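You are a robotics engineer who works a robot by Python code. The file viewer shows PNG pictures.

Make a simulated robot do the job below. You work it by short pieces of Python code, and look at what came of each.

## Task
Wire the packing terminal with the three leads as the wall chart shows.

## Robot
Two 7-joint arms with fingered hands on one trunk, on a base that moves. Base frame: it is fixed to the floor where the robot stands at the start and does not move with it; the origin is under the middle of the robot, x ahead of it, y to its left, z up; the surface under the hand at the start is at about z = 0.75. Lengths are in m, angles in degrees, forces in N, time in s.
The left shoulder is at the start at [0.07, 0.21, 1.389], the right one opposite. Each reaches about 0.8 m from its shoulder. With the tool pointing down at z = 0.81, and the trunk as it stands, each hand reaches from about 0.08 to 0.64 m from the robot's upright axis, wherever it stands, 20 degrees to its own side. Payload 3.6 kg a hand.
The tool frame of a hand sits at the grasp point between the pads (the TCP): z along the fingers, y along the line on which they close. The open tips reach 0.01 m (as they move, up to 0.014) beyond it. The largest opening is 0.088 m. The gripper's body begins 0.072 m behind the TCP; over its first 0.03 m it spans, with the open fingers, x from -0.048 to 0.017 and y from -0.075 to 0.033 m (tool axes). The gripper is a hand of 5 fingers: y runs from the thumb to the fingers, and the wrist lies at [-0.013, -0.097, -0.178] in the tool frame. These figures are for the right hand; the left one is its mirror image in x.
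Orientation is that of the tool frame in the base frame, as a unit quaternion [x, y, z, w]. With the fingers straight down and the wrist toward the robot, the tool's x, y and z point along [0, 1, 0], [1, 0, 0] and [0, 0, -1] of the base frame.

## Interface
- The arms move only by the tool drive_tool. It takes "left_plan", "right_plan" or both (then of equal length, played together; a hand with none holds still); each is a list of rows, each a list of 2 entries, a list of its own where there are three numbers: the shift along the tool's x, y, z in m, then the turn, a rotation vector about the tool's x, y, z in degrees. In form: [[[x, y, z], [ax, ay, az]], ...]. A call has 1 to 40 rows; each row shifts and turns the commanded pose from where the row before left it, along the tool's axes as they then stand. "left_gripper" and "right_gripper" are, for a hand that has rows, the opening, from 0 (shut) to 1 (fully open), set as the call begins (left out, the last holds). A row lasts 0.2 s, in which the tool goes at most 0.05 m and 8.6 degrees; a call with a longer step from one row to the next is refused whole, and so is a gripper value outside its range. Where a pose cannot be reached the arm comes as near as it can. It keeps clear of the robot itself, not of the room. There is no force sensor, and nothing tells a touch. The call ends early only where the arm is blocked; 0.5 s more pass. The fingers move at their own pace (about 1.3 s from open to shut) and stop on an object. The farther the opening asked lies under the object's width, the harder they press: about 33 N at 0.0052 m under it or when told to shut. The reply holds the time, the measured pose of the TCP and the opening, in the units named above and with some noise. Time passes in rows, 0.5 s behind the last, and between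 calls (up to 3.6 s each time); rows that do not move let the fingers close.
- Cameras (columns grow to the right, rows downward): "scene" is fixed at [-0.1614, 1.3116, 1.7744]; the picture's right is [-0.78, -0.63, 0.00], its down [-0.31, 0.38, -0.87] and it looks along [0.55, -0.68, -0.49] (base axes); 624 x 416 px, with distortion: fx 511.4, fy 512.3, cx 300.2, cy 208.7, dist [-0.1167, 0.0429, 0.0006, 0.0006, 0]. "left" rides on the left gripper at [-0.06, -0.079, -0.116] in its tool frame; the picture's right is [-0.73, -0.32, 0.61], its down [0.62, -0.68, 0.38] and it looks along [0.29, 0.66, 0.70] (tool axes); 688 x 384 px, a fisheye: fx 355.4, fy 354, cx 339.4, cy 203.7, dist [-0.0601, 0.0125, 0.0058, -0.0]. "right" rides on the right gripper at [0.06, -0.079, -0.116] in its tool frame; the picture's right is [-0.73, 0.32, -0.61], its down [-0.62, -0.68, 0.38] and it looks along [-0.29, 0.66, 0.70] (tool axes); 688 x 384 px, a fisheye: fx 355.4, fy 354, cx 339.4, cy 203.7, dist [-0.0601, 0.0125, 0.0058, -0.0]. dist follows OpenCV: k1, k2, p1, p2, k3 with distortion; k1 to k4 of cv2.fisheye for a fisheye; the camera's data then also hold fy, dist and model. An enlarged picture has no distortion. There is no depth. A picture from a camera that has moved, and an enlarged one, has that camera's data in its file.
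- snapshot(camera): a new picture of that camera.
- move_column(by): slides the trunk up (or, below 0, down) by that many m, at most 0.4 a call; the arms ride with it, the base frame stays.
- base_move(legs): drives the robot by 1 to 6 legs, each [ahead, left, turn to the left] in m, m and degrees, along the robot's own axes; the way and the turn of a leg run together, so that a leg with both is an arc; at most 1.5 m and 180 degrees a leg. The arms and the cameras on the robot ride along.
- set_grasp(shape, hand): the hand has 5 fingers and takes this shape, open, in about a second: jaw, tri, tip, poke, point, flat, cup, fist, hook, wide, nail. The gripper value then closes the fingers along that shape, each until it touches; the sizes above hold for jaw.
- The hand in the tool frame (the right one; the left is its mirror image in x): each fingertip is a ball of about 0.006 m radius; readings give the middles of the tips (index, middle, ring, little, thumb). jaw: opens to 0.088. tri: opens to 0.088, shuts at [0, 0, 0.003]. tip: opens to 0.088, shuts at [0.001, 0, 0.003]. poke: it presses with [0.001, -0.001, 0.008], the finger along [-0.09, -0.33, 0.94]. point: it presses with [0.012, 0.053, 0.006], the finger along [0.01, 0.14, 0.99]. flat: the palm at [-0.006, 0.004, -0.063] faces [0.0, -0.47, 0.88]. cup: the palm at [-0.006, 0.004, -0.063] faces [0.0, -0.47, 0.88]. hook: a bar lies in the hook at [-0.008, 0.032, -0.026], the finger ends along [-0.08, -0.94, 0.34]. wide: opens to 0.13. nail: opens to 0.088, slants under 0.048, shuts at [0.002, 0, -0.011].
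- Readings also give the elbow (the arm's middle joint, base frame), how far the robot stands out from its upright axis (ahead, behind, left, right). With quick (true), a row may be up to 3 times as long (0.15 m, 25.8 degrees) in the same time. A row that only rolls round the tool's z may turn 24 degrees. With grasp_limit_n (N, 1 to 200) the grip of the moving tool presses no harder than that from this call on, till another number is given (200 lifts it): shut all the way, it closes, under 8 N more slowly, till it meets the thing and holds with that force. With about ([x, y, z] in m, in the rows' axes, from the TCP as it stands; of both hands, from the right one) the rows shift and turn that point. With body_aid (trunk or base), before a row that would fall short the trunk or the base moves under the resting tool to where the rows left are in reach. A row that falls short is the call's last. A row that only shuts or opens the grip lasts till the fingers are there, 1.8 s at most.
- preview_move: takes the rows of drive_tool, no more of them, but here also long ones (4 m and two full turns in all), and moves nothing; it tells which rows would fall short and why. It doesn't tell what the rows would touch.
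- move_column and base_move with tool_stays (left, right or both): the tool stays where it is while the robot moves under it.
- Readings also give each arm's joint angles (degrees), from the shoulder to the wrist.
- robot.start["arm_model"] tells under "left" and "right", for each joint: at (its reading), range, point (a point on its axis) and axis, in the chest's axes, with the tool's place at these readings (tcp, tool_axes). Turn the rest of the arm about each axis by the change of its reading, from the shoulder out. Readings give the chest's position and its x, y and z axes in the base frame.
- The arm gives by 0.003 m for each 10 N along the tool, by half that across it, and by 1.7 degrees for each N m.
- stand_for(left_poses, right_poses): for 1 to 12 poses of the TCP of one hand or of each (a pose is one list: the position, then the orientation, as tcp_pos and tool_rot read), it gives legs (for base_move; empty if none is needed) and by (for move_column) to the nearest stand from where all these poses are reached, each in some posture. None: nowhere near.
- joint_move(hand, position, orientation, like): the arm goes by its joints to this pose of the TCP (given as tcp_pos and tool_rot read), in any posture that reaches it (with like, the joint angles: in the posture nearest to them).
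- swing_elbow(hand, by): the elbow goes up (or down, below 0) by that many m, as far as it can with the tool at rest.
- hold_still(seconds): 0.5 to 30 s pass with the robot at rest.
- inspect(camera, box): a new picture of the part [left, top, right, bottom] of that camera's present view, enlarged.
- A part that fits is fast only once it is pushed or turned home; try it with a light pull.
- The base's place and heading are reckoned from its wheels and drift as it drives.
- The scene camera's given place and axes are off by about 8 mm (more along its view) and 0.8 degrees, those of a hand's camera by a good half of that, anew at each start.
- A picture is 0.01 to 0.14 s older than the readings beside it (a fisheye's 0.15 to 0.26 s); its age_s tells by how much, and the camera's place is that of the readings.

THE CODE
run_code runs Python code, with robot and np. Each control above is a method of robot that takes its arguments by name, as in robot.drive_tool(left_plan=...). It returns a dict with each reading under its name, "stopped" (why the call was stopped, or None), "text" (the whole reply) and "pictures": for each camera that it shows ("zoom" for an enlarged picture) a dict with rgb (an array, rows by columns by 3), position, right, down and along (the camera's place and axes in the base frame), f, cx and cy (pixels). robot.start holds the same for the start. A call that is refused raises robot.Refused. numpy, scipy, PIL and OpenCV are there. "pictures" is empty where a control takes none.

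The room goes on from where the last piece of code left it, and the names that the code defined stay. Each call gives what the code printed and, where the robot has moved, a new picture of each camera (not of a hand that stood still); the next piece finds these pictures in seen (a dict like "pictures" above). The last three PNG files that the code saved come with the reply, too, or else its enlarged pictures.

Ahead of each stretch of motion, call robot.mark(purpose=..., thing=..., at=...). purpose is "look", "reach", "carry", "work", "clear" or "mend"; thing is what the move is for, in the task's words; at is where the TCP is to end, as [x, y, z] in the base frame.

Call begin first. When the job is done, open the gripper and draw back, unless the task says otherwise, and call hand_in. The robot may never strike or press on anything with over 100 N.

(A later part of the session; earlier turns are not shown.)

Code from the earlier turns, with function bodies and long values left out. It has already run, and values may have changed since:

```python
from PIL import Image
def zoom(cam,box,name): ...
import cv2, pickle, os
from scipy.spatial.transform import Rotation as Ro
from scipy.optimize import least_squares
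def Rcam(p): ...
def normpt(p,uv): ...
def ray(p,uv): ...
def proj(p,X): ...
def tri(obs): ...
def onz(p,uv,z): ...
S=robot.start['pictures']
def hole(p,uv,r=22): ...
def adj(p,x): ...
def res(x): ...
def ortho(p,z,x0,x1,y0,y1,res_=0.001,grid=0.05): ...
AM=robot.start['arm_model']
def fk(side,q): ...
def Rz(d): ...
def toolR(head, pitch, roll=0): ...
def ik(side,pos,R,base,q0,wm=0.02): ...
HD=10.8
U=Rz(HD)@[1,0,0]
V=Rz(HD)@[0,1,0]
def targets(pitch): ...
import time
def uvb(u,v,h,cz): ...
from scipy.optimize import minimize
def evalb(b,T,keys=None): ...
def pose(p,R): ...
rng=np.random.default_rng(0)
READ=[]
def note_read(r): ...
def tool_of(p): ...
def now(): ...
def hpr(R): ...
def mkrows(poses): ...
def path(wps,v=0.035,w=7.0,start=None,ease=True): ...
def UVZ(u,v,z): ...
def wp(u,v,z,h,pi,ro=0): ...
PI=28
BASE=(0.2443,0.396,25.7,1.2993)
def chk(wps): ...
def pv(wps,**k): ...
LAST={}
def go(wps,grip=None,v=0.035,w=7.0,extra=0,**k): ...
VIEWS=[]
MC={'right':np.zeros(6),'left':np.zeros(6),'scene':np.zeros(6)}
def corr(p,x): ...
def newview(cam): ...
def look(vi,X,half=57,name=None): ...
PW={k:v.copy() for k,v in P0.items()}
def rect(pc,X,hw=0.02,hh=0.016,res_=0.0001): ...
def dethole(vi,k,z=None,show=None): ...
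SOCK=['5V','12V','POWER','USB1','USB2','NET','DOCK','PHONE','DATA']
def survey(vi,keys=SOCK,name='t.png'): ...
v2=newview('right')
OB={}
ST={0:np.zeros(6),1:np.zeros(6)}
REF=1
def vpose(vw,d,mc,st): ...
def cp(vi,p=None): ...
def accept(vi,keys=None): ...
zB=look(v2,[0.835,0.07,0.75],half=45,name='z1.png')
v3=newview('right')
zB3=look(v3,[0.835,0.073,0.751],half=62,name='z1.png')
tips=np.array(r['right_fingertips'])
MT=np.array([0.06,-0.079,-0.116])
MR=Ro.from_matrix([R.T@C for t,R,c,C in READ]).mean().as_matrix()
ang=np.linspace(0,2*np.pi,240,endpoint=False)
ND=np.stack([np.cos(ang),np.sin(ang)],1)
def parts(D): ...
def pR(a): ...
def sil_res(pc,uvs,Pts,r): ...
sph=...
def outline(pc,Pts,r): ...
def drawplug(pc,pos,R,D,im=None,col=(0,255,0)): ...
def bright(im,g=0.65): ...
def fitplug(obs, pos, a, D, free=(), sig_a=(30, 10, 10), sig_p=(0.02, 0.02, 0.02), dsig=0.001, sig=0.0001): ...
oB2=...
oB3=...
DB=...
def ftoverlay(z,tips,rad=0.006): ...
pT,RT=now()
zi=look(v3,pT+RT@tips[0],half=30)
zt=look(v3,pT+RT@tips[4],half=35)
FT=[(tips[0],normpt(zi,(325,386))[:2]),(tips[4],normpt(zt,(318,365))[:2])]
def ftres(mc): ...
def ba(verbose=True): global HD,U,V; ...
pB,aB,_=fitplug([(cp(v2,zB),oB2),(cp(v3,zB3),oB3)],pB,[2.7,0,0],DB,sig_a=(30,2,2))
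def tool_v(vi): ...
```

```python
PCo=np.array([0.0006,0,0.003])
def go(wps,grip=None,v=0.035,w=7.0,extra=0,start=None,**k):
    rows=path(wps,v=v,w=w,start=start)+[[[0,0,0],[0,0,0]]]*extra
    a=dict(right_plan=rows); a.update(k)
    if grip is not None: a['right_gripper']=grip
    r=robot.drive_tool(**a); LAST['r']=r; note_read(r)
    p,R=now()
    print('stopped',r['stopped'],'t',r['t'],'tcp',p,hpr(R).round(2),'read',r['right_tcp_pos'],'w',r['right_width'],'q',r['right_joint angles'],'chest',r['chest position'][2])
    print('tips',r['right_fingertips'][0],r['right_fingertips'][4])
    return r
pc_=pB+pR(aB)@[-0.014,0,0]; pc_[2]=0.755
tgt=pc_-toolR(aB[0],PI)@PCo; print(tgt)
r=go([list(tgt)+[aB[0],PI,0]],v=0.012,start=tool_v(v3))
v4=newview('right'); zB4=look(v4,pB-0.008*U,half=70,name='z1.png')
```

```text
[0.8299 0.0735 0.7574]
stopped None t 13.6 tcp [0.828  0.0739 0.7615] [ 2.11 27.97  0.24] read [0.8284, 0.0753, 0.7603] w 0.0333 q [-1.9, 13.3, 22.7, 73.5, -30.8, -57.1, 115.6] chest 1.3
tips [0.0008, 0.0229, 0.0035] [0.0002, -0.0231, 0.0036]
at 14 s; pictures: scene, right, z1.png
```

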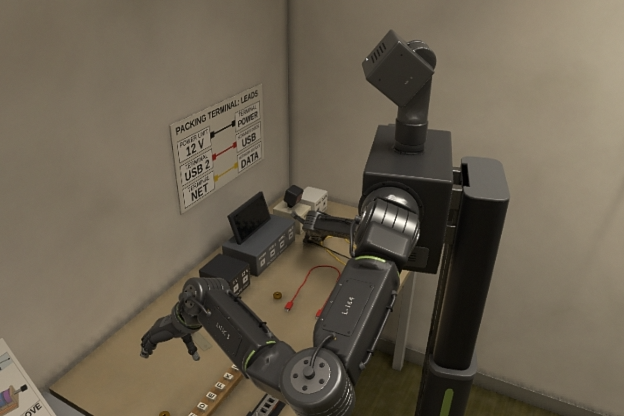

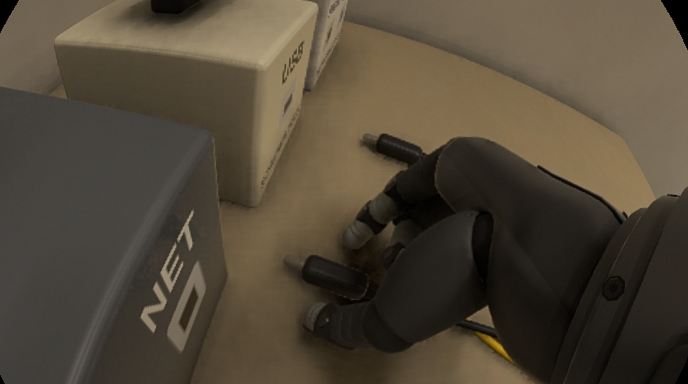

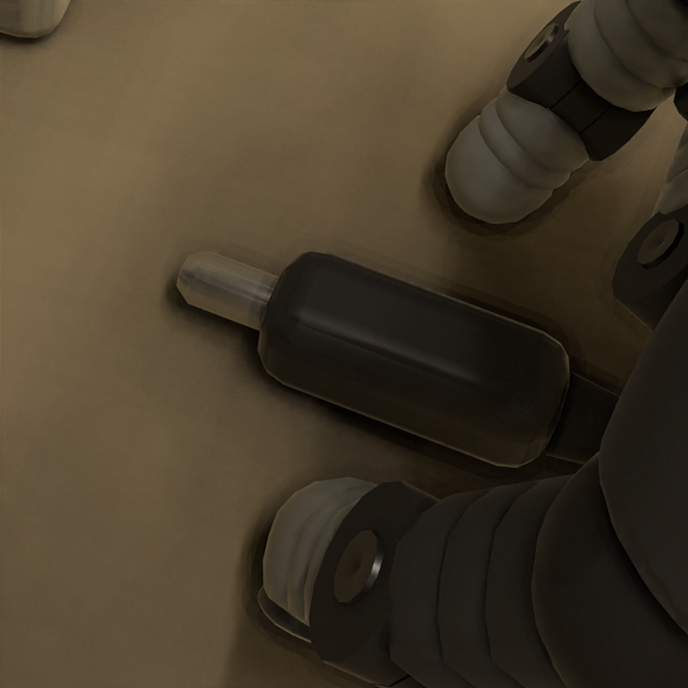

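```python
print(r['text'])
zs=zoom('scene',[290,200,350,250],'z1.png')
Image.fromarray(bright(zs['rgb'])).save('z1.png')
def autoedge(pc,pos,R,D,mask=None,rng_=6,step=8,parts_=('body','tip'),thr=2.0):
    g=cv2.GaussianBlur(pc['rgb'].astype(np.float32),(0,0),1.2); out={}; pp=parts(D)
    ols={k:outline(pc,pp[k][0]@R.T+pos,pp[k][1]) for k in pp}
    for k in parts_:
        ol=ols[k]; other=ols['tip' if k=='body' else 'body']; c=ol.mean(0); pts=[]
        P_=np.vstack([ol,ol[:1]]); s=np.r_[0,np.cumsum(np.linalg.norm(np.diff(P_,axis=0),axis=1))]
        f=lambda t:np.array([np.interp(t%s[-1],s,P_[:,0]),np.interp(t%s[-1],s,P_[:,1])])
        for t in np.arange(0,s[-1],step):
            p=f(t); tg=f(t+3)-f(t-3); n=np.array([tg[1],-tg[0]]); n/=np.linalg.norm(n)
            if n@(p-c)<0: n=-n
            if cv2.pointPolygonTest(other.reshape(-1,1,2),(float(p[0]),float(p[1])),True)>-6: continue
            if mask is not None and not mask(p): continue
            if not(8<p[0]<g.shape[1]-8 and 8<p[1]<g.shape[0]-8): continue
            ds=np.arange(-rng_-1,rng_+1.01,0.25); q=(p[None]+ds[:,None]*n).astype(np.float32)
            pr=cv2.remap(g,q[None,:,0].copy(),q[None,:,1].copy(),cv2.INTER_LINEAR)[0]
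            gr=np.linalg.norm(pr[8:]-pr[:-8],axis=1)/2; j=gr.argmax()
            if gr[j]>thr and 0<j<len(gr)-1: pts.append(p+n*ds[j+4])
        out[k]=pts
    return out
oB4={'body':[(258,345),(266,372),(285,386),(350,411),(420,438),(495,466),(520,467),(570,365),(562,342),(545,330),(470,305),(400,281),(320,253),(298,256),(280,272)],'tip':[(177,283),(183,265),(195,252),(210,251),(245,263),(272,274),(188,303),(220,316),(250,327)]}
pc=corr(zB4,MC['right'])
p4,a4,_=fitplug([(pc,oB4)],pB,aB,DB,sig_a=(1,1,1))
print('plug seen - plug map (mm)',(p4-pB)*1e3)
pT,RT=tool_of(zB4); print('pinch centre in plug frame',pR(a4).T@(pT+RT@PCo-p4))
Image.fromarray(bright(drawplug(pc,p4,pR(a4),DB))).save('z2.png')
```

```text
t: 13.6
left_tcp_pos: [0.5287, 0.8895, 1.011]
left_tool_rot: [0.531, 0.848, -0.001, 0.001]
left_width: 0.0875
left_shape: jaw
left_fingertips: [[-0.0045, 0.0484, 0.002], [0.0086, 0.0501, 0.0033], [0.0235, 0.0501, 0.0002], [0.0359, 0.0482, -0.0159], [0.0, -0.0501, 0.0019]]
left_joint angles: [18.4, 70.5, -30.3, 121.5, 43.3, -63.0, 45.5]
left_elbow: [0.1473, 0.8993, 1.1992]
right_tcp_pos: [0.8284, 0.0753, 0.7603]
right_tool_rot: [0.97, 0.017, 0.242, -0.006]
right_width: 0.0333
right_shape: tip
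right_fingertips: [[0.0008, 0.0229, 0.0035], [-0.0066, -0.0035, -0.0394], [-0.0213, -0.0063, -0.0458], [-0.032, -0.0063, -0.052], [0.0002, -0.0231, 0.0036]]
right_joint angles: [-1.9, 13.3, 22.7, 73.5, -30.8, -57.1, 115.6]
right_elbow: [0.4545, 0.1714, 0.9987]
right joints allow a turn about the tool's z of: [170.0, -70.0]
trunk travel left (down, up): [-0.835, 0.105]
robot x, y, heading: [0.2443, 0.396, 25.6]
stands out: [0.534, 0.267, 0.571, 0.582]
chest position: [0.2455, 0.3975, 1.3]
chest axes: [[0.8997, 0.4366, -0.0006], [-0.4366, 0.8997, -0.0012], [0.0, 0.0013, 1.0]]
fit rms 0.96 pos [0.8456 0.076  0.7558] ypr [2.6 3.7 0. ] sd [0.07 0.25 0.46] [0.5 0.7 1. ] {}
plug seen - plug map (mm) [-0.2286  1.7302  1.9065]
pinch centre in plug frame [-0.0159 -0.0013  0.0023]
at 14 s; pictures: z1.png, z2.png
```

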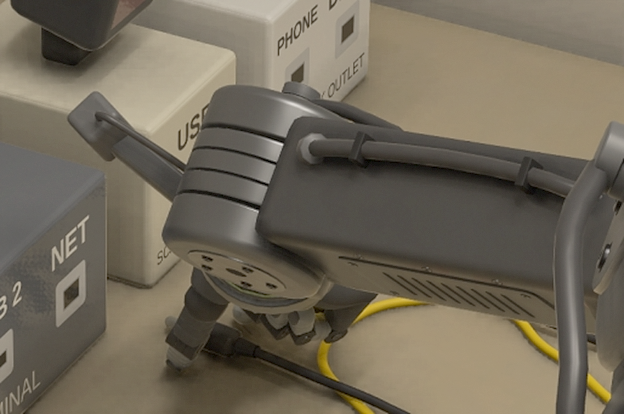

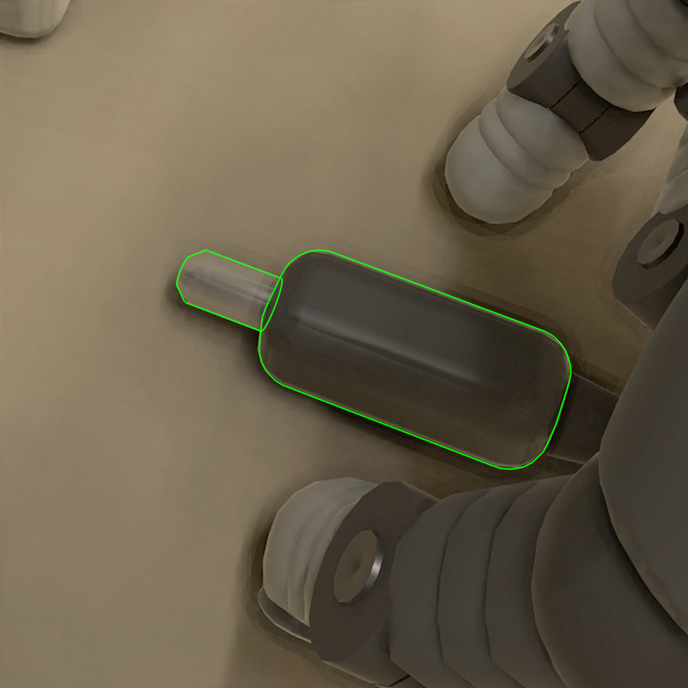

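```python
def nudge(dw,rot=(0,0,0),n=1,grip=None,extra=0,about=None,**k):
    # world shift dw (m) and world rotation vector rot (deg) about the TCP or 'about' (world point)
    p,R=now(); poses=[]
    for i in range(n+1):
        Q=Ro.from_rotvec(np.radians(rot)*i/n).as_matrix(); c=p if about is None else np.array(about)
        poses.append((c+Q@(p-c)+np.array(dw)*i/n,Q@R))
    a=dict(right_plan=mkrows(poses)+[[[0,0,0],[0,0,0]]]*extra); a.update(k)
    if grip is not None: a['right_gripper']=grip
    r=robot.drive_tool(**a); LAST['r']=r; note_read(r); p2,R2=now()
    print('stopped',r['stopped'],'t',r['t'],'tcp',p2,hpr(R2).round(2),'read',r['right_tcp_pos'],'w',r['right_width'],'q',r['right_joint angles'])
    print('tips',r['right_fingertips'][0],r['right_fingertips'][4])
    return r
def track(z,pos,a,D,mask=None,sig_a=(10,10,10),free=(),vi=None,rngs=(14,7,3),sig_p=(0.02,0.02,0.02)):
    pc=corr(z,MC['right']) if vi is None else cp(vi,z); a0=a; p0=pos
    for rg_ in rngs:
        o=autoedge(pc,pos,pR(a),D,mask,rng_=rg_)
        pos,a,D2=fitplug([(pc,o)],p0 if False else pos,a0,D,free=free,sig_a=sig_a,sig_p=sig_p)
    im=bright(drawplug(pc,pos,pR(a),D2))
    for k in o:
        for q in o[k]: cv2.circle(im,(int(round(q[0])),int(round(q[1]))),2,(255,0,0),-1)
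    return pos,a,im,o
r=nudge([0.0015,0.0005,-0.003])
v5=newview('right'); zB5=look(v5,pB-0.008*U,half=70)
p5,a5,im,o=track(zB5,p4,a4,DB,sig_a=(1,1,1))
pT,RT=tool_of(zB5); print('pinch centre in plug frame',pR(a5).T@(pT+RT@PCo-p5))
Image.fromarray(im).save('z2.png')
```

```text
stopped None t 14.2 tcp [0.8293 0.0744 0.7609] [ 2.08 28.06  0.13] read [0.8284, 0.0743, 0.7597] w 0.0344 q [-1.4, 13.4, 22.6, 72.8, -31.0, -56.9, 115.8]
tips [0.0008, 0.0229, 0.0035] [0.0004, -0.023, 0.002]
fit rms 1.99 pos [0.8454 0.0748 0.755 ] ypr [ 3.   3.2 -3.6] sd [0.03 0.15 0.26] [0.2 0.3 1.4] {}
fit rms 0.95 pos [0.8455 0.0749 0.7553] ypr [ 2.9  3.2 -4. ] sd [0.03 0.14 0.23] [0.2 0.3 1.3] {}
fit rms 0.85 pos [0.8455 0.075  0.7554] ypr [ 3.2  2.7 -4.1] sd [0.03 0.13 0.22] [0.2 0.3 1.3] {}
pinch centre in plug frame [-0.0144  0.0001  0.0026]
at 14 s; pictures: scene, z2.png
```

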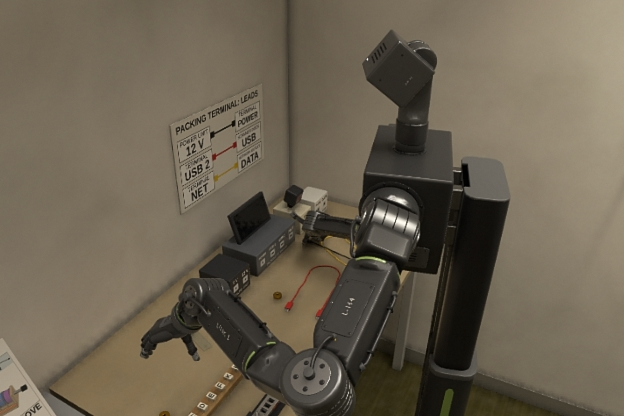

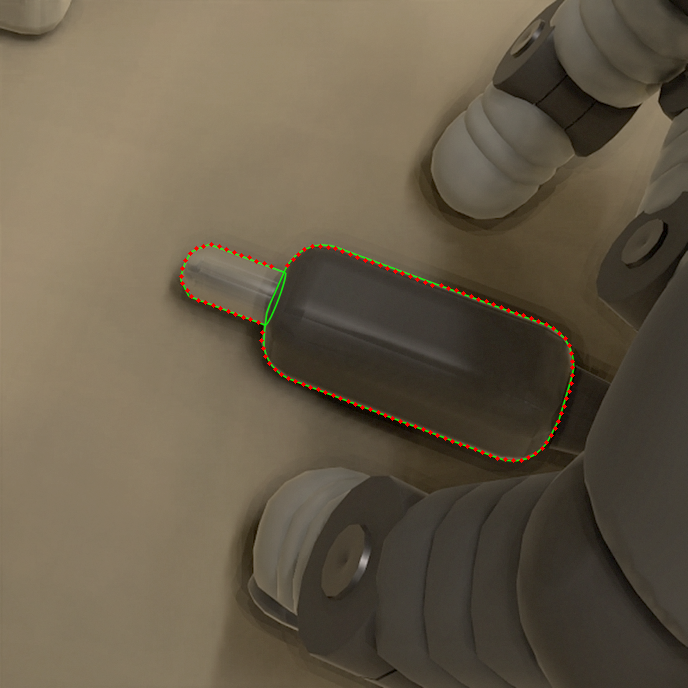

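```python
r=nudge([0,0,0.0042])
r=robot.drive_tool(right_plan=[[[0,0,0],[0,0,0]]],right_gripper=0.0); note_read(r); LAST['r']=r
print(r['right_tcp_pos'],r['right_width'],r['right_fingertips'])
v6=newview('right'); zB6=look(v6,pB-0.008*U,half=70,name='z1.png')
zs=zoom('scene',[295,215,345,250],'z2.png'); Image.fromarray(bright(zs['rgb'])).save('z2.png')
```

```text
stopped None t 15.2 tcp [0.8308 0.0741 0.761 ] [ 2.18 28.01  0.15] read [0.8303, 0.075, 0.7611] w 0.0337 q [-1.4, 13.4, 22.7, 73.1, -30.8, -57.2, 115.4]
tips [0.0, 0.0222, 0.0032] [0.0004, -0.023, 0.002]
[0.8302, 0.0748, 0.7612] 0.0195 [[-0.0005, 0.0142, 0.0039], [-0.0066, -0.0035, -0.0394], [-0.0213, -0.0063, -0.0458], [-0.032, -0.0063, -0.052], [0.0007, -0.0181, 0.0012]]
at 16 s; pictures: scene, right, z1.png, z2.png
```

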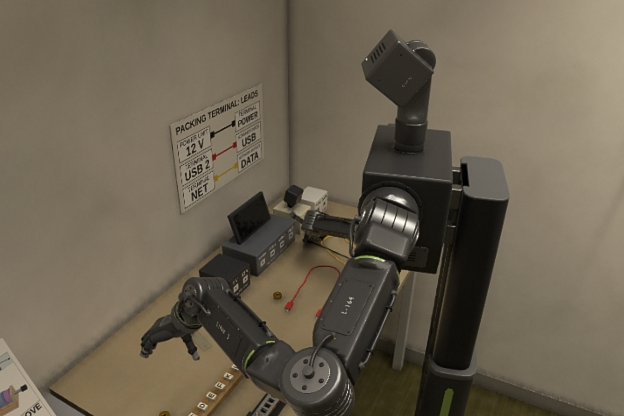

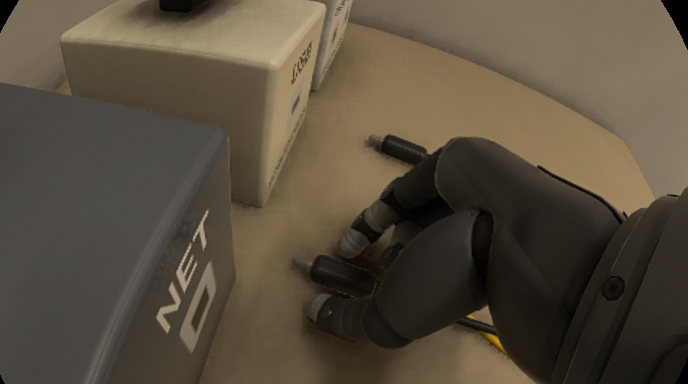

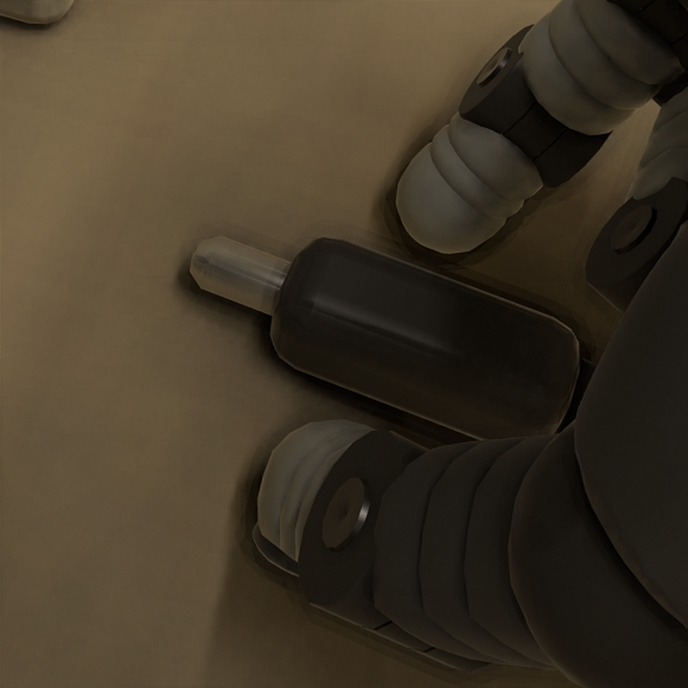

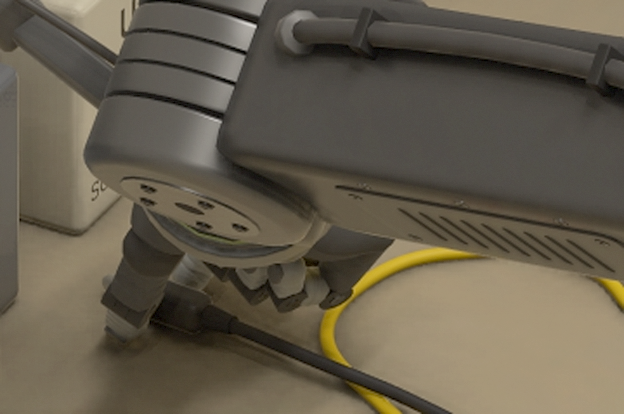

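```python
r=nudge([0,0,0.0015],grip=0.0,extra=2)
v7=newview('right'); zB7=look(v7,pB-0.008*U,half=70,name='z1.png')
Image.fromarray(bright(zB7['rgb'])).save('z1.png')
zs=zoom('scene',[295,215,345,250],'z2.png'); Image.fromarray(bright(zs['rgb'])).save('z2.png')
```

```text
stopped None t 17.3 tcp [0.8315 0.0741 0.7622] [ 2.08 27.47 -0.08] read [0.8311, 0.0748, 0.7596] w 0.0031 q [-1.3, 13.4, 22.7, 73.1, -30.8, -57.6, 115.1]
tips [0.0008, 0.0064, 0.0037] [-0.0005, -0.0121, 0.0017]
at 17 s; pictures: scene, right, z1.png, z2.png
```

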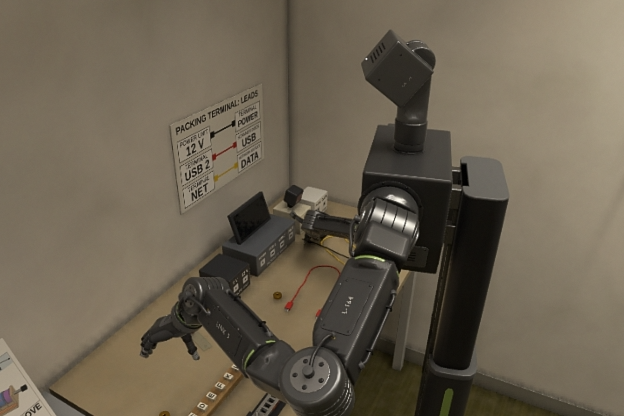

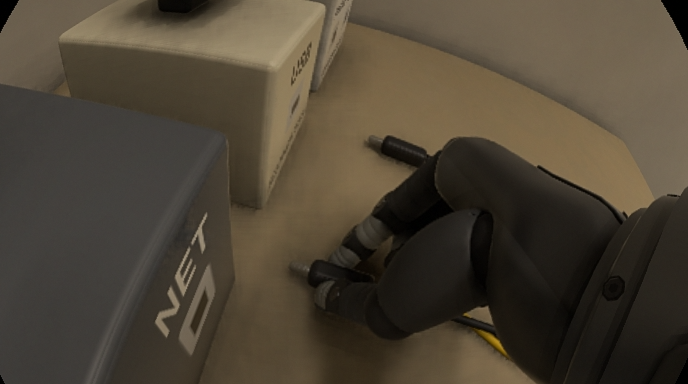

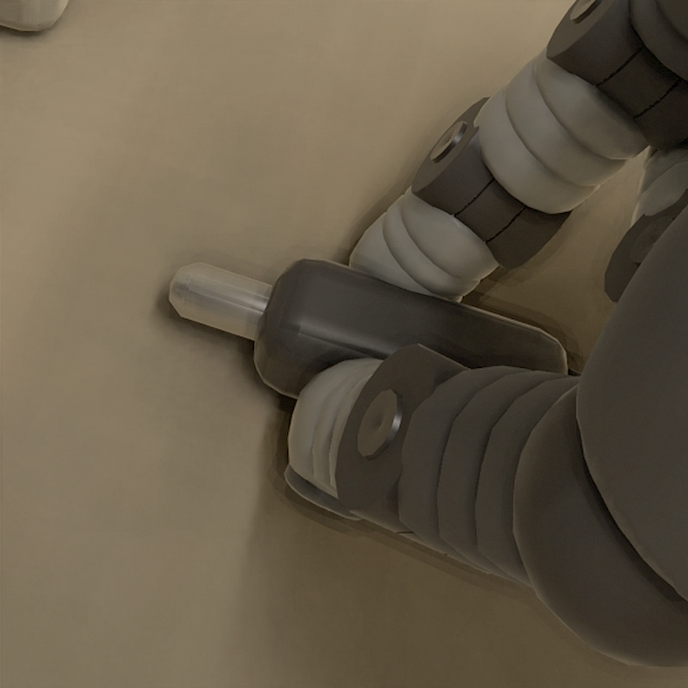

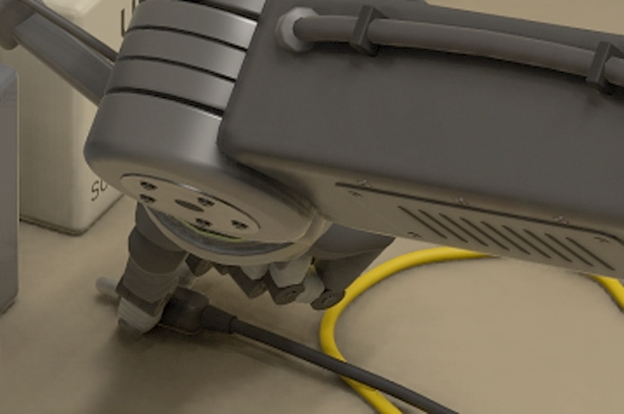

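```python
oB7={'body':[(255,350),(257,368),(270,388),(290,398),(272,290),(285,268),(302,259),(335,262),(490,309),(530,323),(555,335),(566,355)],'tip':[(168,295),(173,278),(183,266),(200,262),(235,273),(265,283),(181,317),(215,328),(248,339)]}
pc=corr(zB7,MC['right'])
p7,a7,_=fitplug([(pc,oB7)],p5,[2.5,2,0],DB,sig_a=(8,8,3))
pT,RT=tool_of(zB7); tips=np.array(r['right_fingertips'])
for t_ in tips[[0,4]]: print('tip in plug frame',pR(a7).T@(pT+RT@t_-p7))
im=drawplug(pc,p7,pR(a7),DB,ftoverlay(zB7,tips,0.0055),(255,0,0)); Image.fromarray(im).save('z1.png')
```

```text
fit rms 0.49 pos [0.8457 0.0777 0.7572] ypr [ 8.1  0.5 -0.2] sd [0.09 0.4  0.73] [0.8 1.4 2.6] {}
tip in plug frame [-0.0129 -0.0082  0.002 ]
tip in plug frame [-0.0131  0.0104  0.0032]
at 17 s; pictures: z1.png
```

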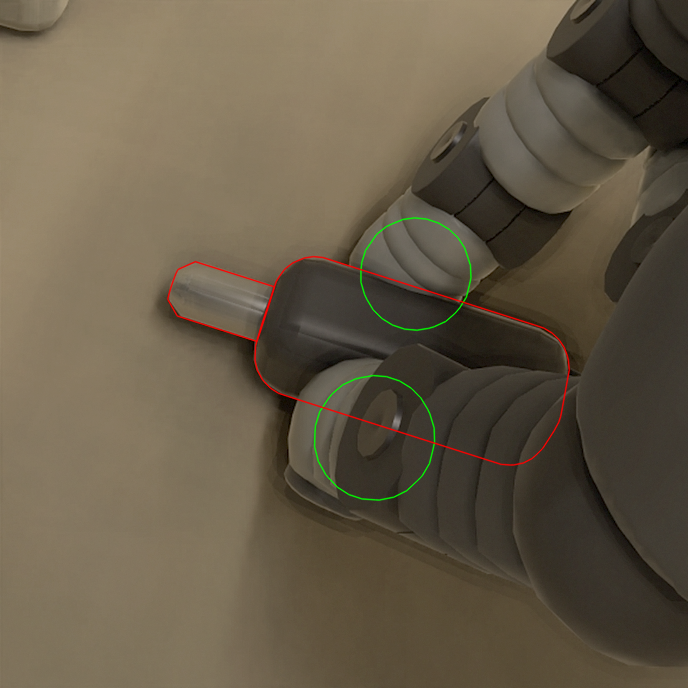

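```python
def inhand(pos,a,z):
    pT,RT=tool_of(z); return RT.T@(pos-pT), RT.T@pR(a)
def fromhand(G,pT,RT):
    R=RT@G[1]; return pT+RT@G[0], Ro.from_matrix(R).as_euler('ZYX',degrees=True)
G=inhand(p7,a7,zB7)
robot.mark(purpose='carry',thing='black lead, first plug to terminal POWER',at=[0.815,0.311,0.792])
p,R=now()
r=go([[p[0],p[1],p[2]+0.014,2.1,PI,0],[0.812,0.082,0.800,4,PI,0]],v=0.010)
v8=newview('right'); pp_,aa_=fromhand(G,*now()); zB8=look(v8,pp_-0.008*U,half=70)
Image.fromarray(bright(drawplug(corr(zB8,MC['right']),pp_,pR(aa_),DB))).save('z1.png')
zs=zoom('scene',[285,205,345,250],'z2.png'); Image.fromarray(bright(zs['rgb'])).save('z2.png')
```

```text
stopped None t 19.1 tcp [0.8126 0.0814 0.7976] [ 4.06 28.32  0.03] read [0.8122, 0.0829, 0.7976] w 0.0056 q [-7.9, 12.4, 22.7, 87.8, -27.1, -63.6, 110.6] chest 1.2976
tips [0.0012, 0.0065, 0.0031] [0.001, -0.0109, 0.0024]
at 19 s; pictures: scene, right, z1.png, z2.png
```

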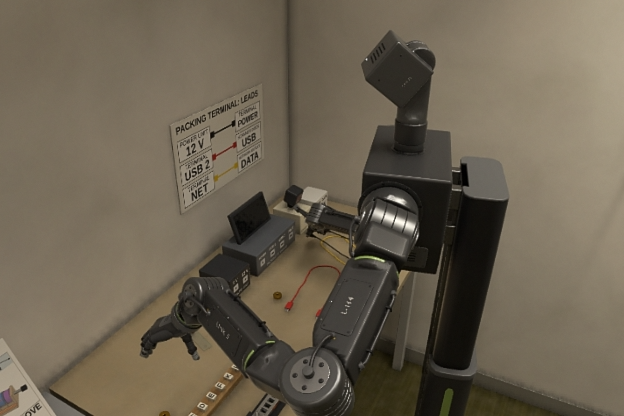

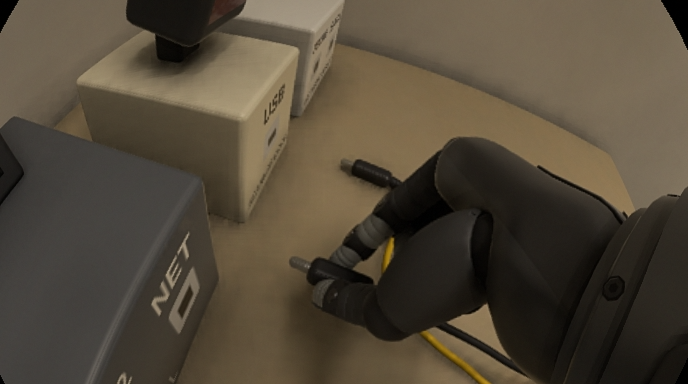

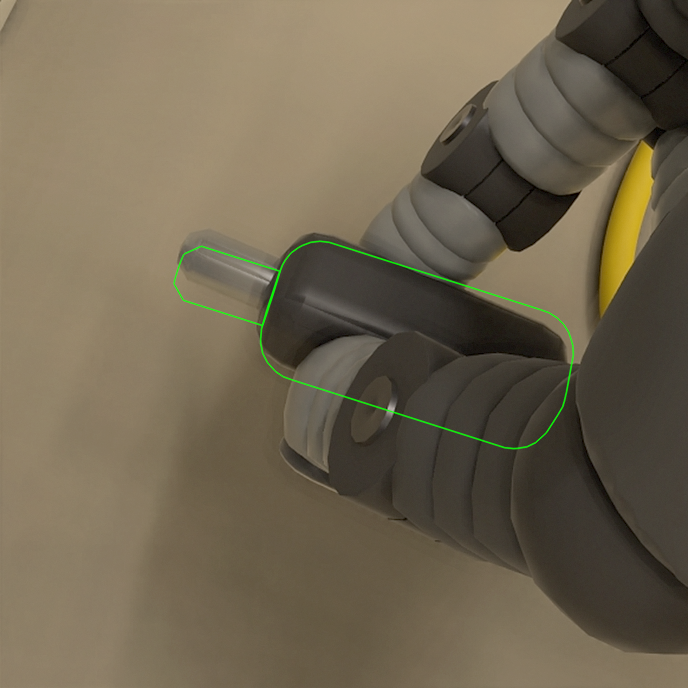

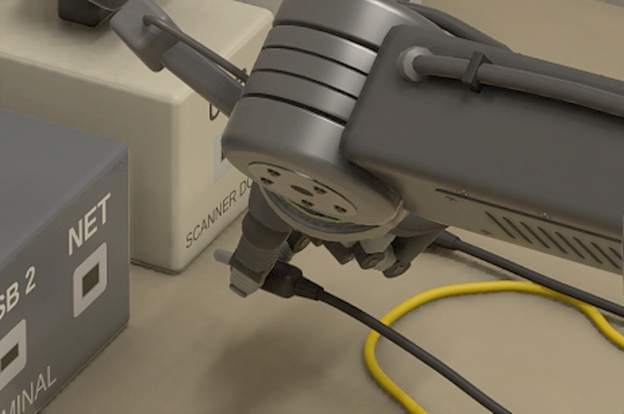

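```python
survey(v8,['NET','DOCK','PHONE'],name='t2.png'); accept(v8)
r=go([wp(0.808,0.03,0.812,10,PI),wp(0.812,0.12,0.80,10,PI),wp(0.825,0.149,0.7915,9,PI)],v=0.025)
v9=newview('right'); survey(v9,['POWER','USB1','USB2','NET'],name='t2.png')
pp_,aa_=fromhand(G,*now()); zB9=look(v9,pp_+0.0*U,half=70)
Image.fromarray(bright(drawplug(corr(zB9,MC['right']),pp_,pR(aa_),DB))).save('z1.png')
zs9=zoom('scene',[240,235,300,275],'z2.png'); Image.fromarray(bright(zs9['rgb'])).save('z2.png')
```

```text
10 ['NET', 'DOCK', 'PHONE']
stopped None t 22.0 tcp [0.7804 0.301  0.793 ] [ 9.31 27.69  0.27] read [0.7793, 0.303, 0.792] w 0.0051 q [-2.5, -1.5, -0.1, 89.0, -45.8, -76.8, 123.1] chest 1.2996
tips [0.0009, 0.0072, 0.0036] [0.0, -0.0127, 0.0012]
11 ['POWER', 'USB1', 'USB2', 'NET']
at 24 s; pictures: scene, right, t2.png, z1.png, z2.png
```

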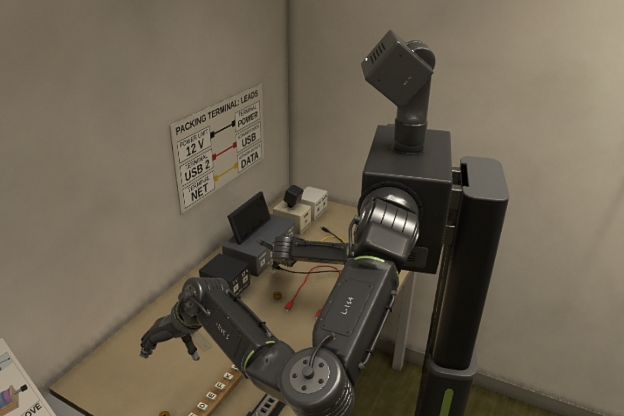

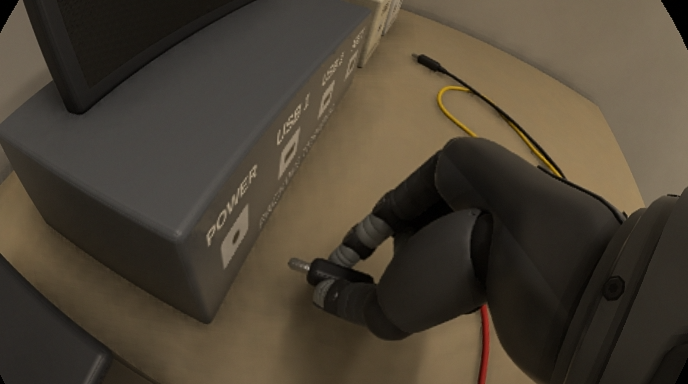

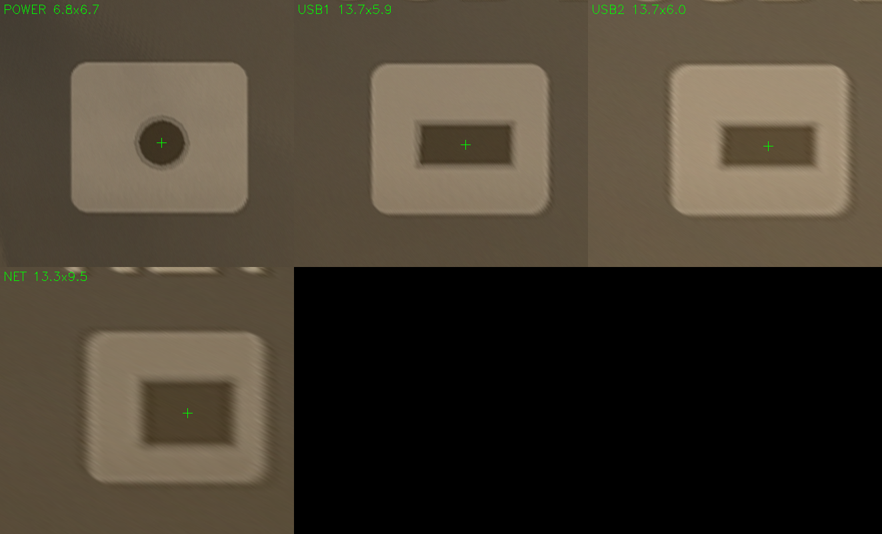

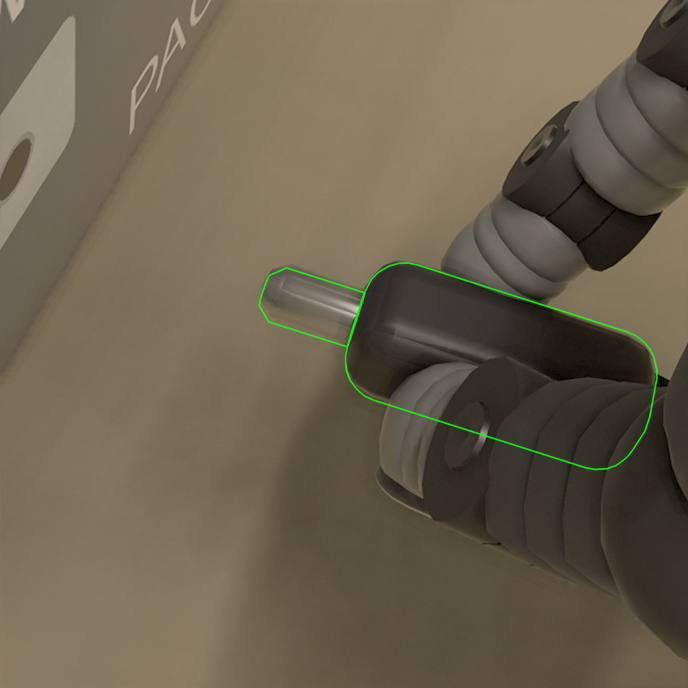

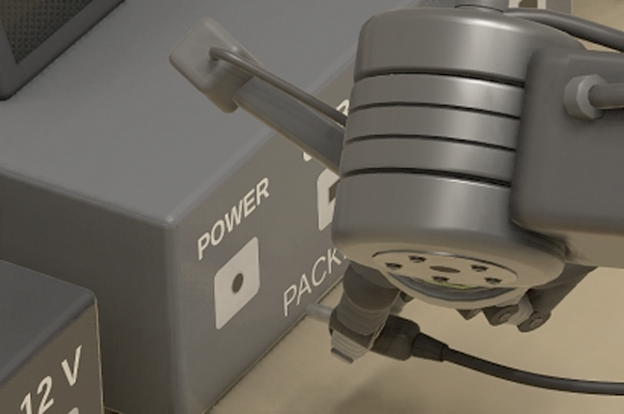

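```python
accept(v9); 
r0=robot.start; pl=S['left']; RL0=Ro.from_quat(r0['left_tool_rot']).as_matrix()
MTL=np.array([-0.06,-0.079,-0.116]); MRL=RL0.T@Rcam(pl)
qL=np.array(r['left_joint angles']); rgL=np.array(AM['left']['range'])
bx,by,bh,cz=BASE; RB=Rz(bh)
def fkw(side,q):
    t,R,pts,_=fk(side,q); o=np.array([bx,by,cz])
    return RB@(t+[0.004,0,0])+o,RB@R,(pts+[0.004,0,0])@RB.T+o
hand=np.array([[x,y,z] for x in(-0.02,0.048) for y in(-0.057,0.062) for z in(-0.109,0.009)])
TG=np.array([PW[k]-0.02*U for k in ['12V','POWER','NET','DATA']])
def cost(q,verb=False):
    t,R,W=fkw('left',q); c=t+R@MTL; C=R@MRL
    pc=dict(pl); pc['position']=c; pc['right'],pc['down'],pc['along']=C.T
    uv=proj(pc,TG); hp=hand@R.T+t
    J=np.sum((np.maximum(0,np.abs(uv-[500,160])-[70,80])/20)**2)
    J+=((c@U-0.76)/0.02)**2+((c@V-0.62)/0.05)**2+((c[2]-0.92)/0.02)**2
    J+=np.sum((np.maximum(0,0.835-hp[:,2])/0.005)**2)+np.sum((np.maximum(0,0.50-hp@V)/0.005)**2)
    J+=np.sum((np.maximum(0,15-np.minimum(q-rgL[:,0],rgL[:,1]-q))/3)**2)+np.sum(((q-qL)/45)**2)
    J+=(max(0,0.95-W[3][2])/0.02)**2+(max(0,0.88-W[5][2])/0.01)**2
    if verb: print('q',q.round(0),'J %.1f'%J,'cam',(c@U).round(3),(c@V).round(3),c[2].round(3),'minz',hp[:,2].min().round(3),'minv',(hp@V).min().round(3),'elbow',(W[3]@U).round(2),(W[3]@V).round(2),W[3][2].round(2),'\n',uv.round(0).tolist())
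    return J
sols=[]
for i in range(6):
    s=minimize(cost,qL+(rng.normal(size=7)*35 if i else 0),method='BFGS',options=dict(maxiter=120,eps=1e-3)); sols.append((s.fun,s.x)); cost(s.x,True)
print(qL)
```

```text
q [ 28.  14. -23.  48. 103. -66. -26.] J 18.8 cam 0.741 0.628 0.979 minz 0.833 minv 0.5 elbow 0.47 0.67 1.05 
 [[450.0, 250.0], [485.0, 242.0], [523.0, 233.0], [553.0, 225.0]]
q [ 28.  41. -54.  77. 124. -67. 105.] J 9.5 cam 0.754 0.686 0.938 minz 0.834 minv 0.499 elbow 0.41 0.77 1.09 
 [[495.0, 172.0], [485.0, 195.0], [474.0, 222.0], [464.0, 243.0]]
q [  75.   36. -132.   72. -141.  -66.  116.] J 29.9 cam 0.749 0.687 0.918 minz 0.95 minv 0.499 elbow 0.53 0.79 1.22 
 [[498.0, 75.0], [475.0, 76.0], [448.0, 78.0], [426.0, 80.0]]
q [ 33.   8. -11.  45.  90. -66. -81.] J 17.2 cam 0.742 0.624 0.948 minz 0.834 minv 0.5 elbow 0.5 0.65 1.06 
 [[548.0, 170.0], [559.0, 137.0], [569.0, 101.0], [576.0, 73.0]]
q [ 50.  26. -79.  46.  -4.  52.  52.] J 14.8 cam 0.739 0.634 0.93 minz 0.865 minv 0.499 elbow 0.52 0.73 1.12 
 [[572.0, 167.0], [573.0, 134.0], [572.0, 98.0], [570.0, 71.0]]
q [ 50.  26. -79.  46.  -4.  52.  52.] J 14.8 cam 0.739 0.634 0.93 minz 0.865 minv 0.499 elbow 0.52 0.73 1.12 
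 [[573.0, 167.0], [573.0, 134.0], [572.0, 98.0], [570.0, 71.0]]
[ 18.4  70.6 -30.3 121.6  43.3 -63.1  45.6]
at 24 s; pictures: none, as the robot has not moved
```

```python
qLt=sols[1][1]
for s in np.linspace(0,1,7):
    t,R,W=fkw('left',qL+s*(qLt-qL)); hp=hand@R.T+t
    print(round(s,2),'tcp uvz',(t@U).round(3),(t@V).round(3),t[2].round(3),'minz',hp[:,2].min().round(3),'max v',(hp@V).max().round(3),'max u',(hp@U).max().round(3))
tL,RLt,_=fkw('left',qLt)
robot.mark(purpose='look',thing='plugs and sockets, seen from the side',at=[float(a) for a in tL])
r=robot.joint_move(hand='left',position=[float(a) for a in tL],orientation=[float(a) for a in Ro.from_matrix(RLt).as_quat()],like=[float(a) for a in qLt])
print(r['text'])
```

```text
0.0 tcp uvz 0.689 0.769 1.014 minz 1.005 max v 0.831 max u 0.754
0.17 tcp uvz 0.681 0.73 0.97 minz 0.932 max v 0.835 max u 0.757
0.33 tcp uvz 0.677 0.685 0.941 minz 0.88 max v 0.815 max u 0.75
0.5 tcp uvz 0.679 0.641 0.926 minz 0.854 max v 0.774 max u 0.735
0.67 tcp uvz 0.686 0.601 0.919 minz 0.85 max v 0.72 max u 0.716
0.83 tcp uvz 0.699 0.567 0.919 minz 0.849 max v 0.682 max u 0.726
1.0 tcp uvz 0.716 0.54 0.919 minz 0.834 max v 0.663 max u 0.757
t: 27.1
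left_tcp_pos: [0.6011, 0.6651, 0.9189]
left_tool_rot: [0.314, -0.548, 0.775, -0.035]
left_width: 0.0877
left_shape: jaw
left_fingertips: [[-0.0045, 0.0484, 0.002], [0.0086, 0.0501, 0.0033], [0.0235, 0.0501, 0.0002], [0.0359, 0.0482, -0.0159], [0.0, -0.0501, 0.0019]]
left_joint angles: [26.1, 39.6, -50.6, 77.5, 121.4, -68.0, 107.0]
left_elbow: [0.254, 0.8354, 1.0826]
right_tcp_pos: [0.7794, 0.3031, 0.7921]
right_tool_rot: [0.968, 0.078, 0.238, -0.022]
right_width: 0.0048
right_shape: tip
right_fingertips: [[0.0009, 0.0072, 0.0036], [-0.0078, -0.0016, -0.049], [-0.0212, -0.0042, -0.0554], [-0.0316, -0.0054, -0.0589], [0.0015, -0.0122, 0.0015]]
right_joint angles: [-2.6, -1.0, -0.8, 89.2, -45.3, -77.3, 123.4]
right_elbow: [0.4107, 0.2498, 0.9909]
trunk travel left (down, up): [-0.835, 0.105]
robot x, y, heading: [0.2443, 0.396, 25.6]
stands out: [0.538, 0.267, 0.466, 0.345]
chest position: [0.2468, 0.3983, 1.2997]
chest axes: [[0.8996, 0.4367, -0.0019], [-0.4367, 0.8996, -0.0005], [0.0015, 0.0013, 1.0]]
at 27 s; pictures: scene, left
```

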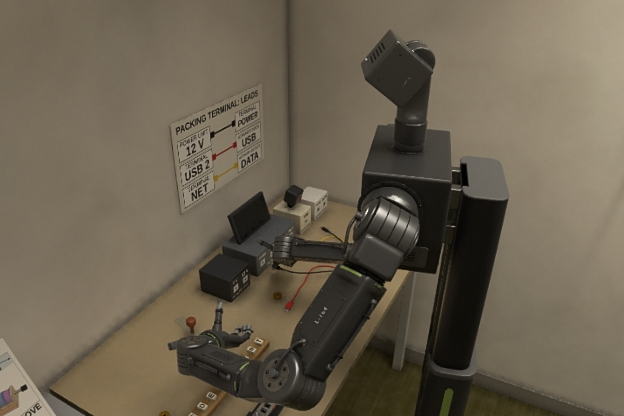

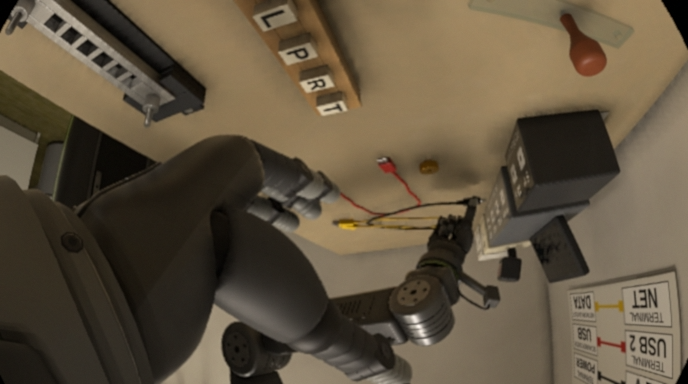

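```python
vL=newview('left'); survey(vL,SOCK,name='t2.png')
zL=look(vL,PW['POWER']-0.025*U,half=45)
Image.fromarray(bright(zL['rgb'])).save('z1.png')
v10=newview('right'); survey(v10,['POWER','USB1','USB2','NET'],name='t3.png'); os.remove('t3.png')
zB10=look(v10,pp_+0.008*U,half=75); Image.fromarray(bright(zB10['rgb'])).save('z2.png')
print(VIEWS[v10]['p']['position'],VIEWS[v9]['p']['position'])
```

```text
12 ['5V', '12V', 'POWER', 'USB1', 'USB2', 'NET', 'DOCK']
13 ['POWER', 'USB1', 'USB2', 'NET']
[0.767  0.3783 0.9228] [0.7669 0.3783 0.924 ]
at 34 s; pictures: t2.png, z1.png, z2.png
```

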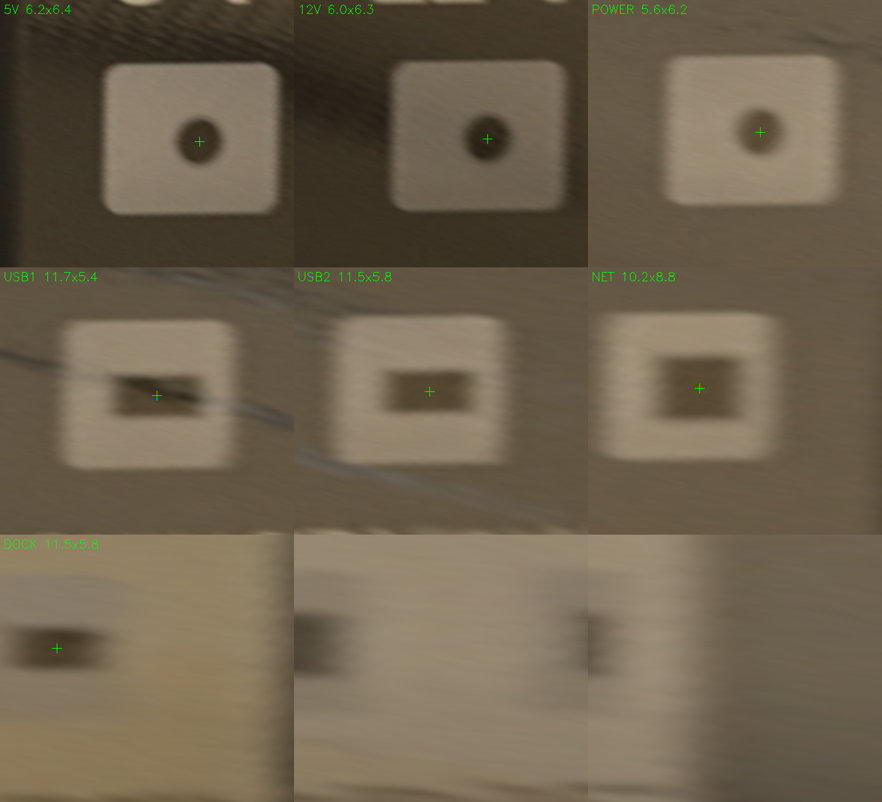

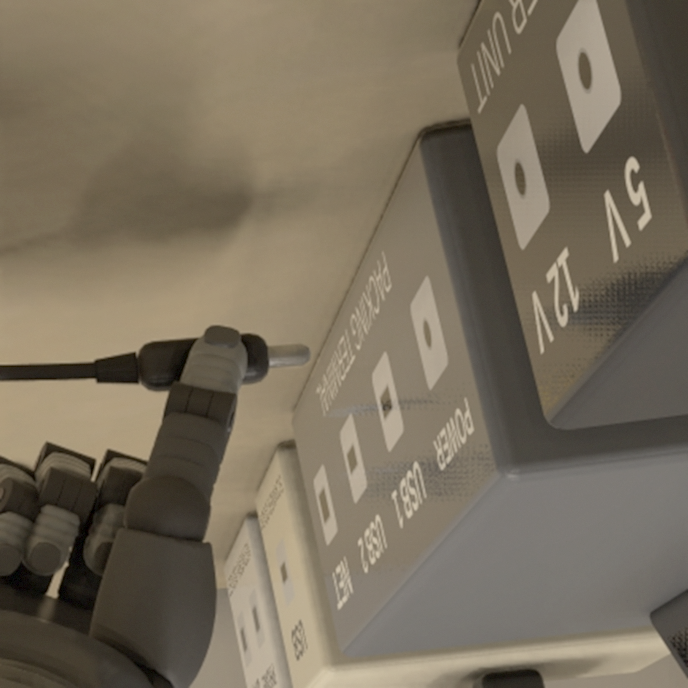

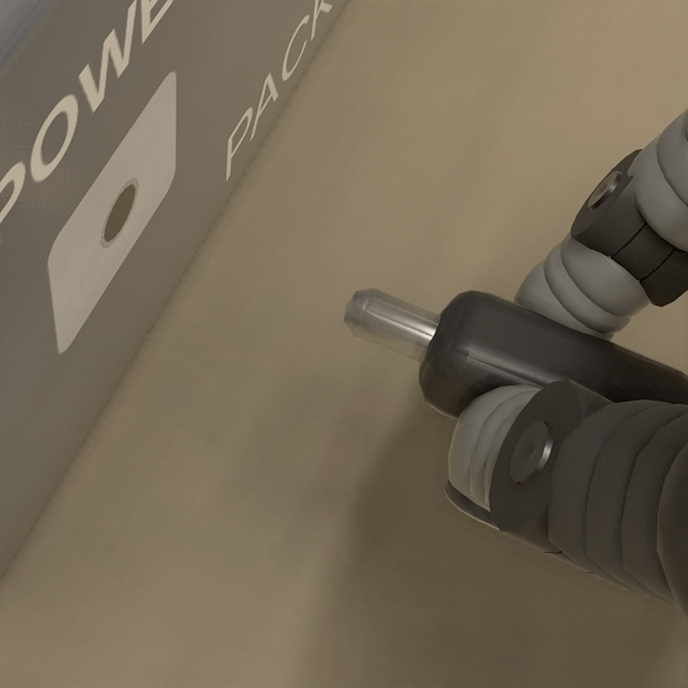

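```python
accept(vL,['5V','12V','POWER','USB2','NET','DOCK']); accept(v10)
t0=time.time(); ba(); print(time.time()-t0)
oR={'body':[(419,378),(424,396),(440,411),(444,310),(456,296),(472,290),(495,294),(640,350),(665,364)],'tip':[(344,318),(349,302),(357,291),(372,288),(405,301),(432,312),(353,334),(385,347),(415,359)]}
oL={'body':[(137,365),(140,350),(152,342),(175,339),(140,382),(152,390),(255,334),(265,342),(269,358),(266,374),(256,382)],'tip':[(280,345),(300,344),(310,354),(302,365),(280,367)]}
pR_=cp(v10,zB10); pL_=cp(vL,zL)
pp_,aa_=fromhand(G,*tool_v(v10))
pP,aP,_=fitplug([(pR_,oR),(pL_,oL)],pp_,aa_,DB,sig_a=(10,10,4))
def report(pP,aP,D,k):
    ax=pR(aP)[:,0]; tip=pP+ax*D['tl']; d=PW[k]-tip
    print('to go (mm): u %.2f v %.2f z %.2f'%(d@U*1e3,d@V*1e3,d[2]*1e3),' yaw err %.1f pitch %.1f roll %.1f'%(aP[0]-HD,aP[1],aP[2])); return tip,d
report(pP,aP,DB,'POWER')
Image.fromarray(np.hstack([bright(drawplug(pR_,pP,pR(aP),DB)),bright(drawplug(pL_,pP,pR(aP),DB))])).save('z1.png')
```

```text
rms 0.44 max 2.5 HD 11.14 ft [-0.8 -0.6  0.4 -0.4]
MC right [-3.41 -3.   -3.21] [-0.16 -0.05 -0.45] sd [0.5  0.55 1.16] [0.09 0.11 0.11]
view 11 right [-0.07  0.59  0.53] [ 0.01 -0.02 -0.07]
view 12 left [ 0.07 -0.16 -0.19] [-0.01 -0.09  0.03]
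view 13 right [ 0.22 -0.36 -0.73] [0.02 0.03 0.04]
ST 0 [ 1.153  -0.0669  0.0056] [-0.007  -0.0021  0.2652]
5V [0.7996 0.4668 0.7903] uv 0.8747 0.3036 [0.6 0.8 1.1]
12V [0.8096 0.4159 0.7902] uv 0.8747 0.2516 [0.6 0.7 1.1]
POWER [0.8298 0.3138 0.7903] uv 0.8748 0.1476 [0.5 0.7 1.2]
USB1 [0.8419 0.2521 0.7903] uv 0.8747 0.0846 [0.5 0.7 1.1]
USB2 [0.8543 0.1892 0.7903] uv 0.8747 0.0206 [0.5 0.7 1.1]
NET [0.8664 0.1274 0.7902] uv 0.8747 -0.0424 [0.5 0.8 1.2]
DOCK [0.8887 0.0143 0.7902] uv 0.8747 -0.1577 [0.7 0.9 1.2]
PHONE [ 0.9087 -0.087   0.7902] uv 0.8747 -0.2609 [0.8 1.  1.2]
DATA [ 0.9191 -0.1401  0.7902] uv 0.8747 -0.315 [0.9 1.1 1.2]
1.0606703758239746
fit rms 0.84 pos [0.7945 0.3069 0.7903] ypr [13.  -3.8  1.9] sd [0.07 0.12 0.18] [0.6 0.7 3.9] {}
to go (mm): u 26.58 v -0.39 z -0.59  yaw err 1.9 pitch -3.8 roll 1.9
at 34 s; pictures: z1.png
```

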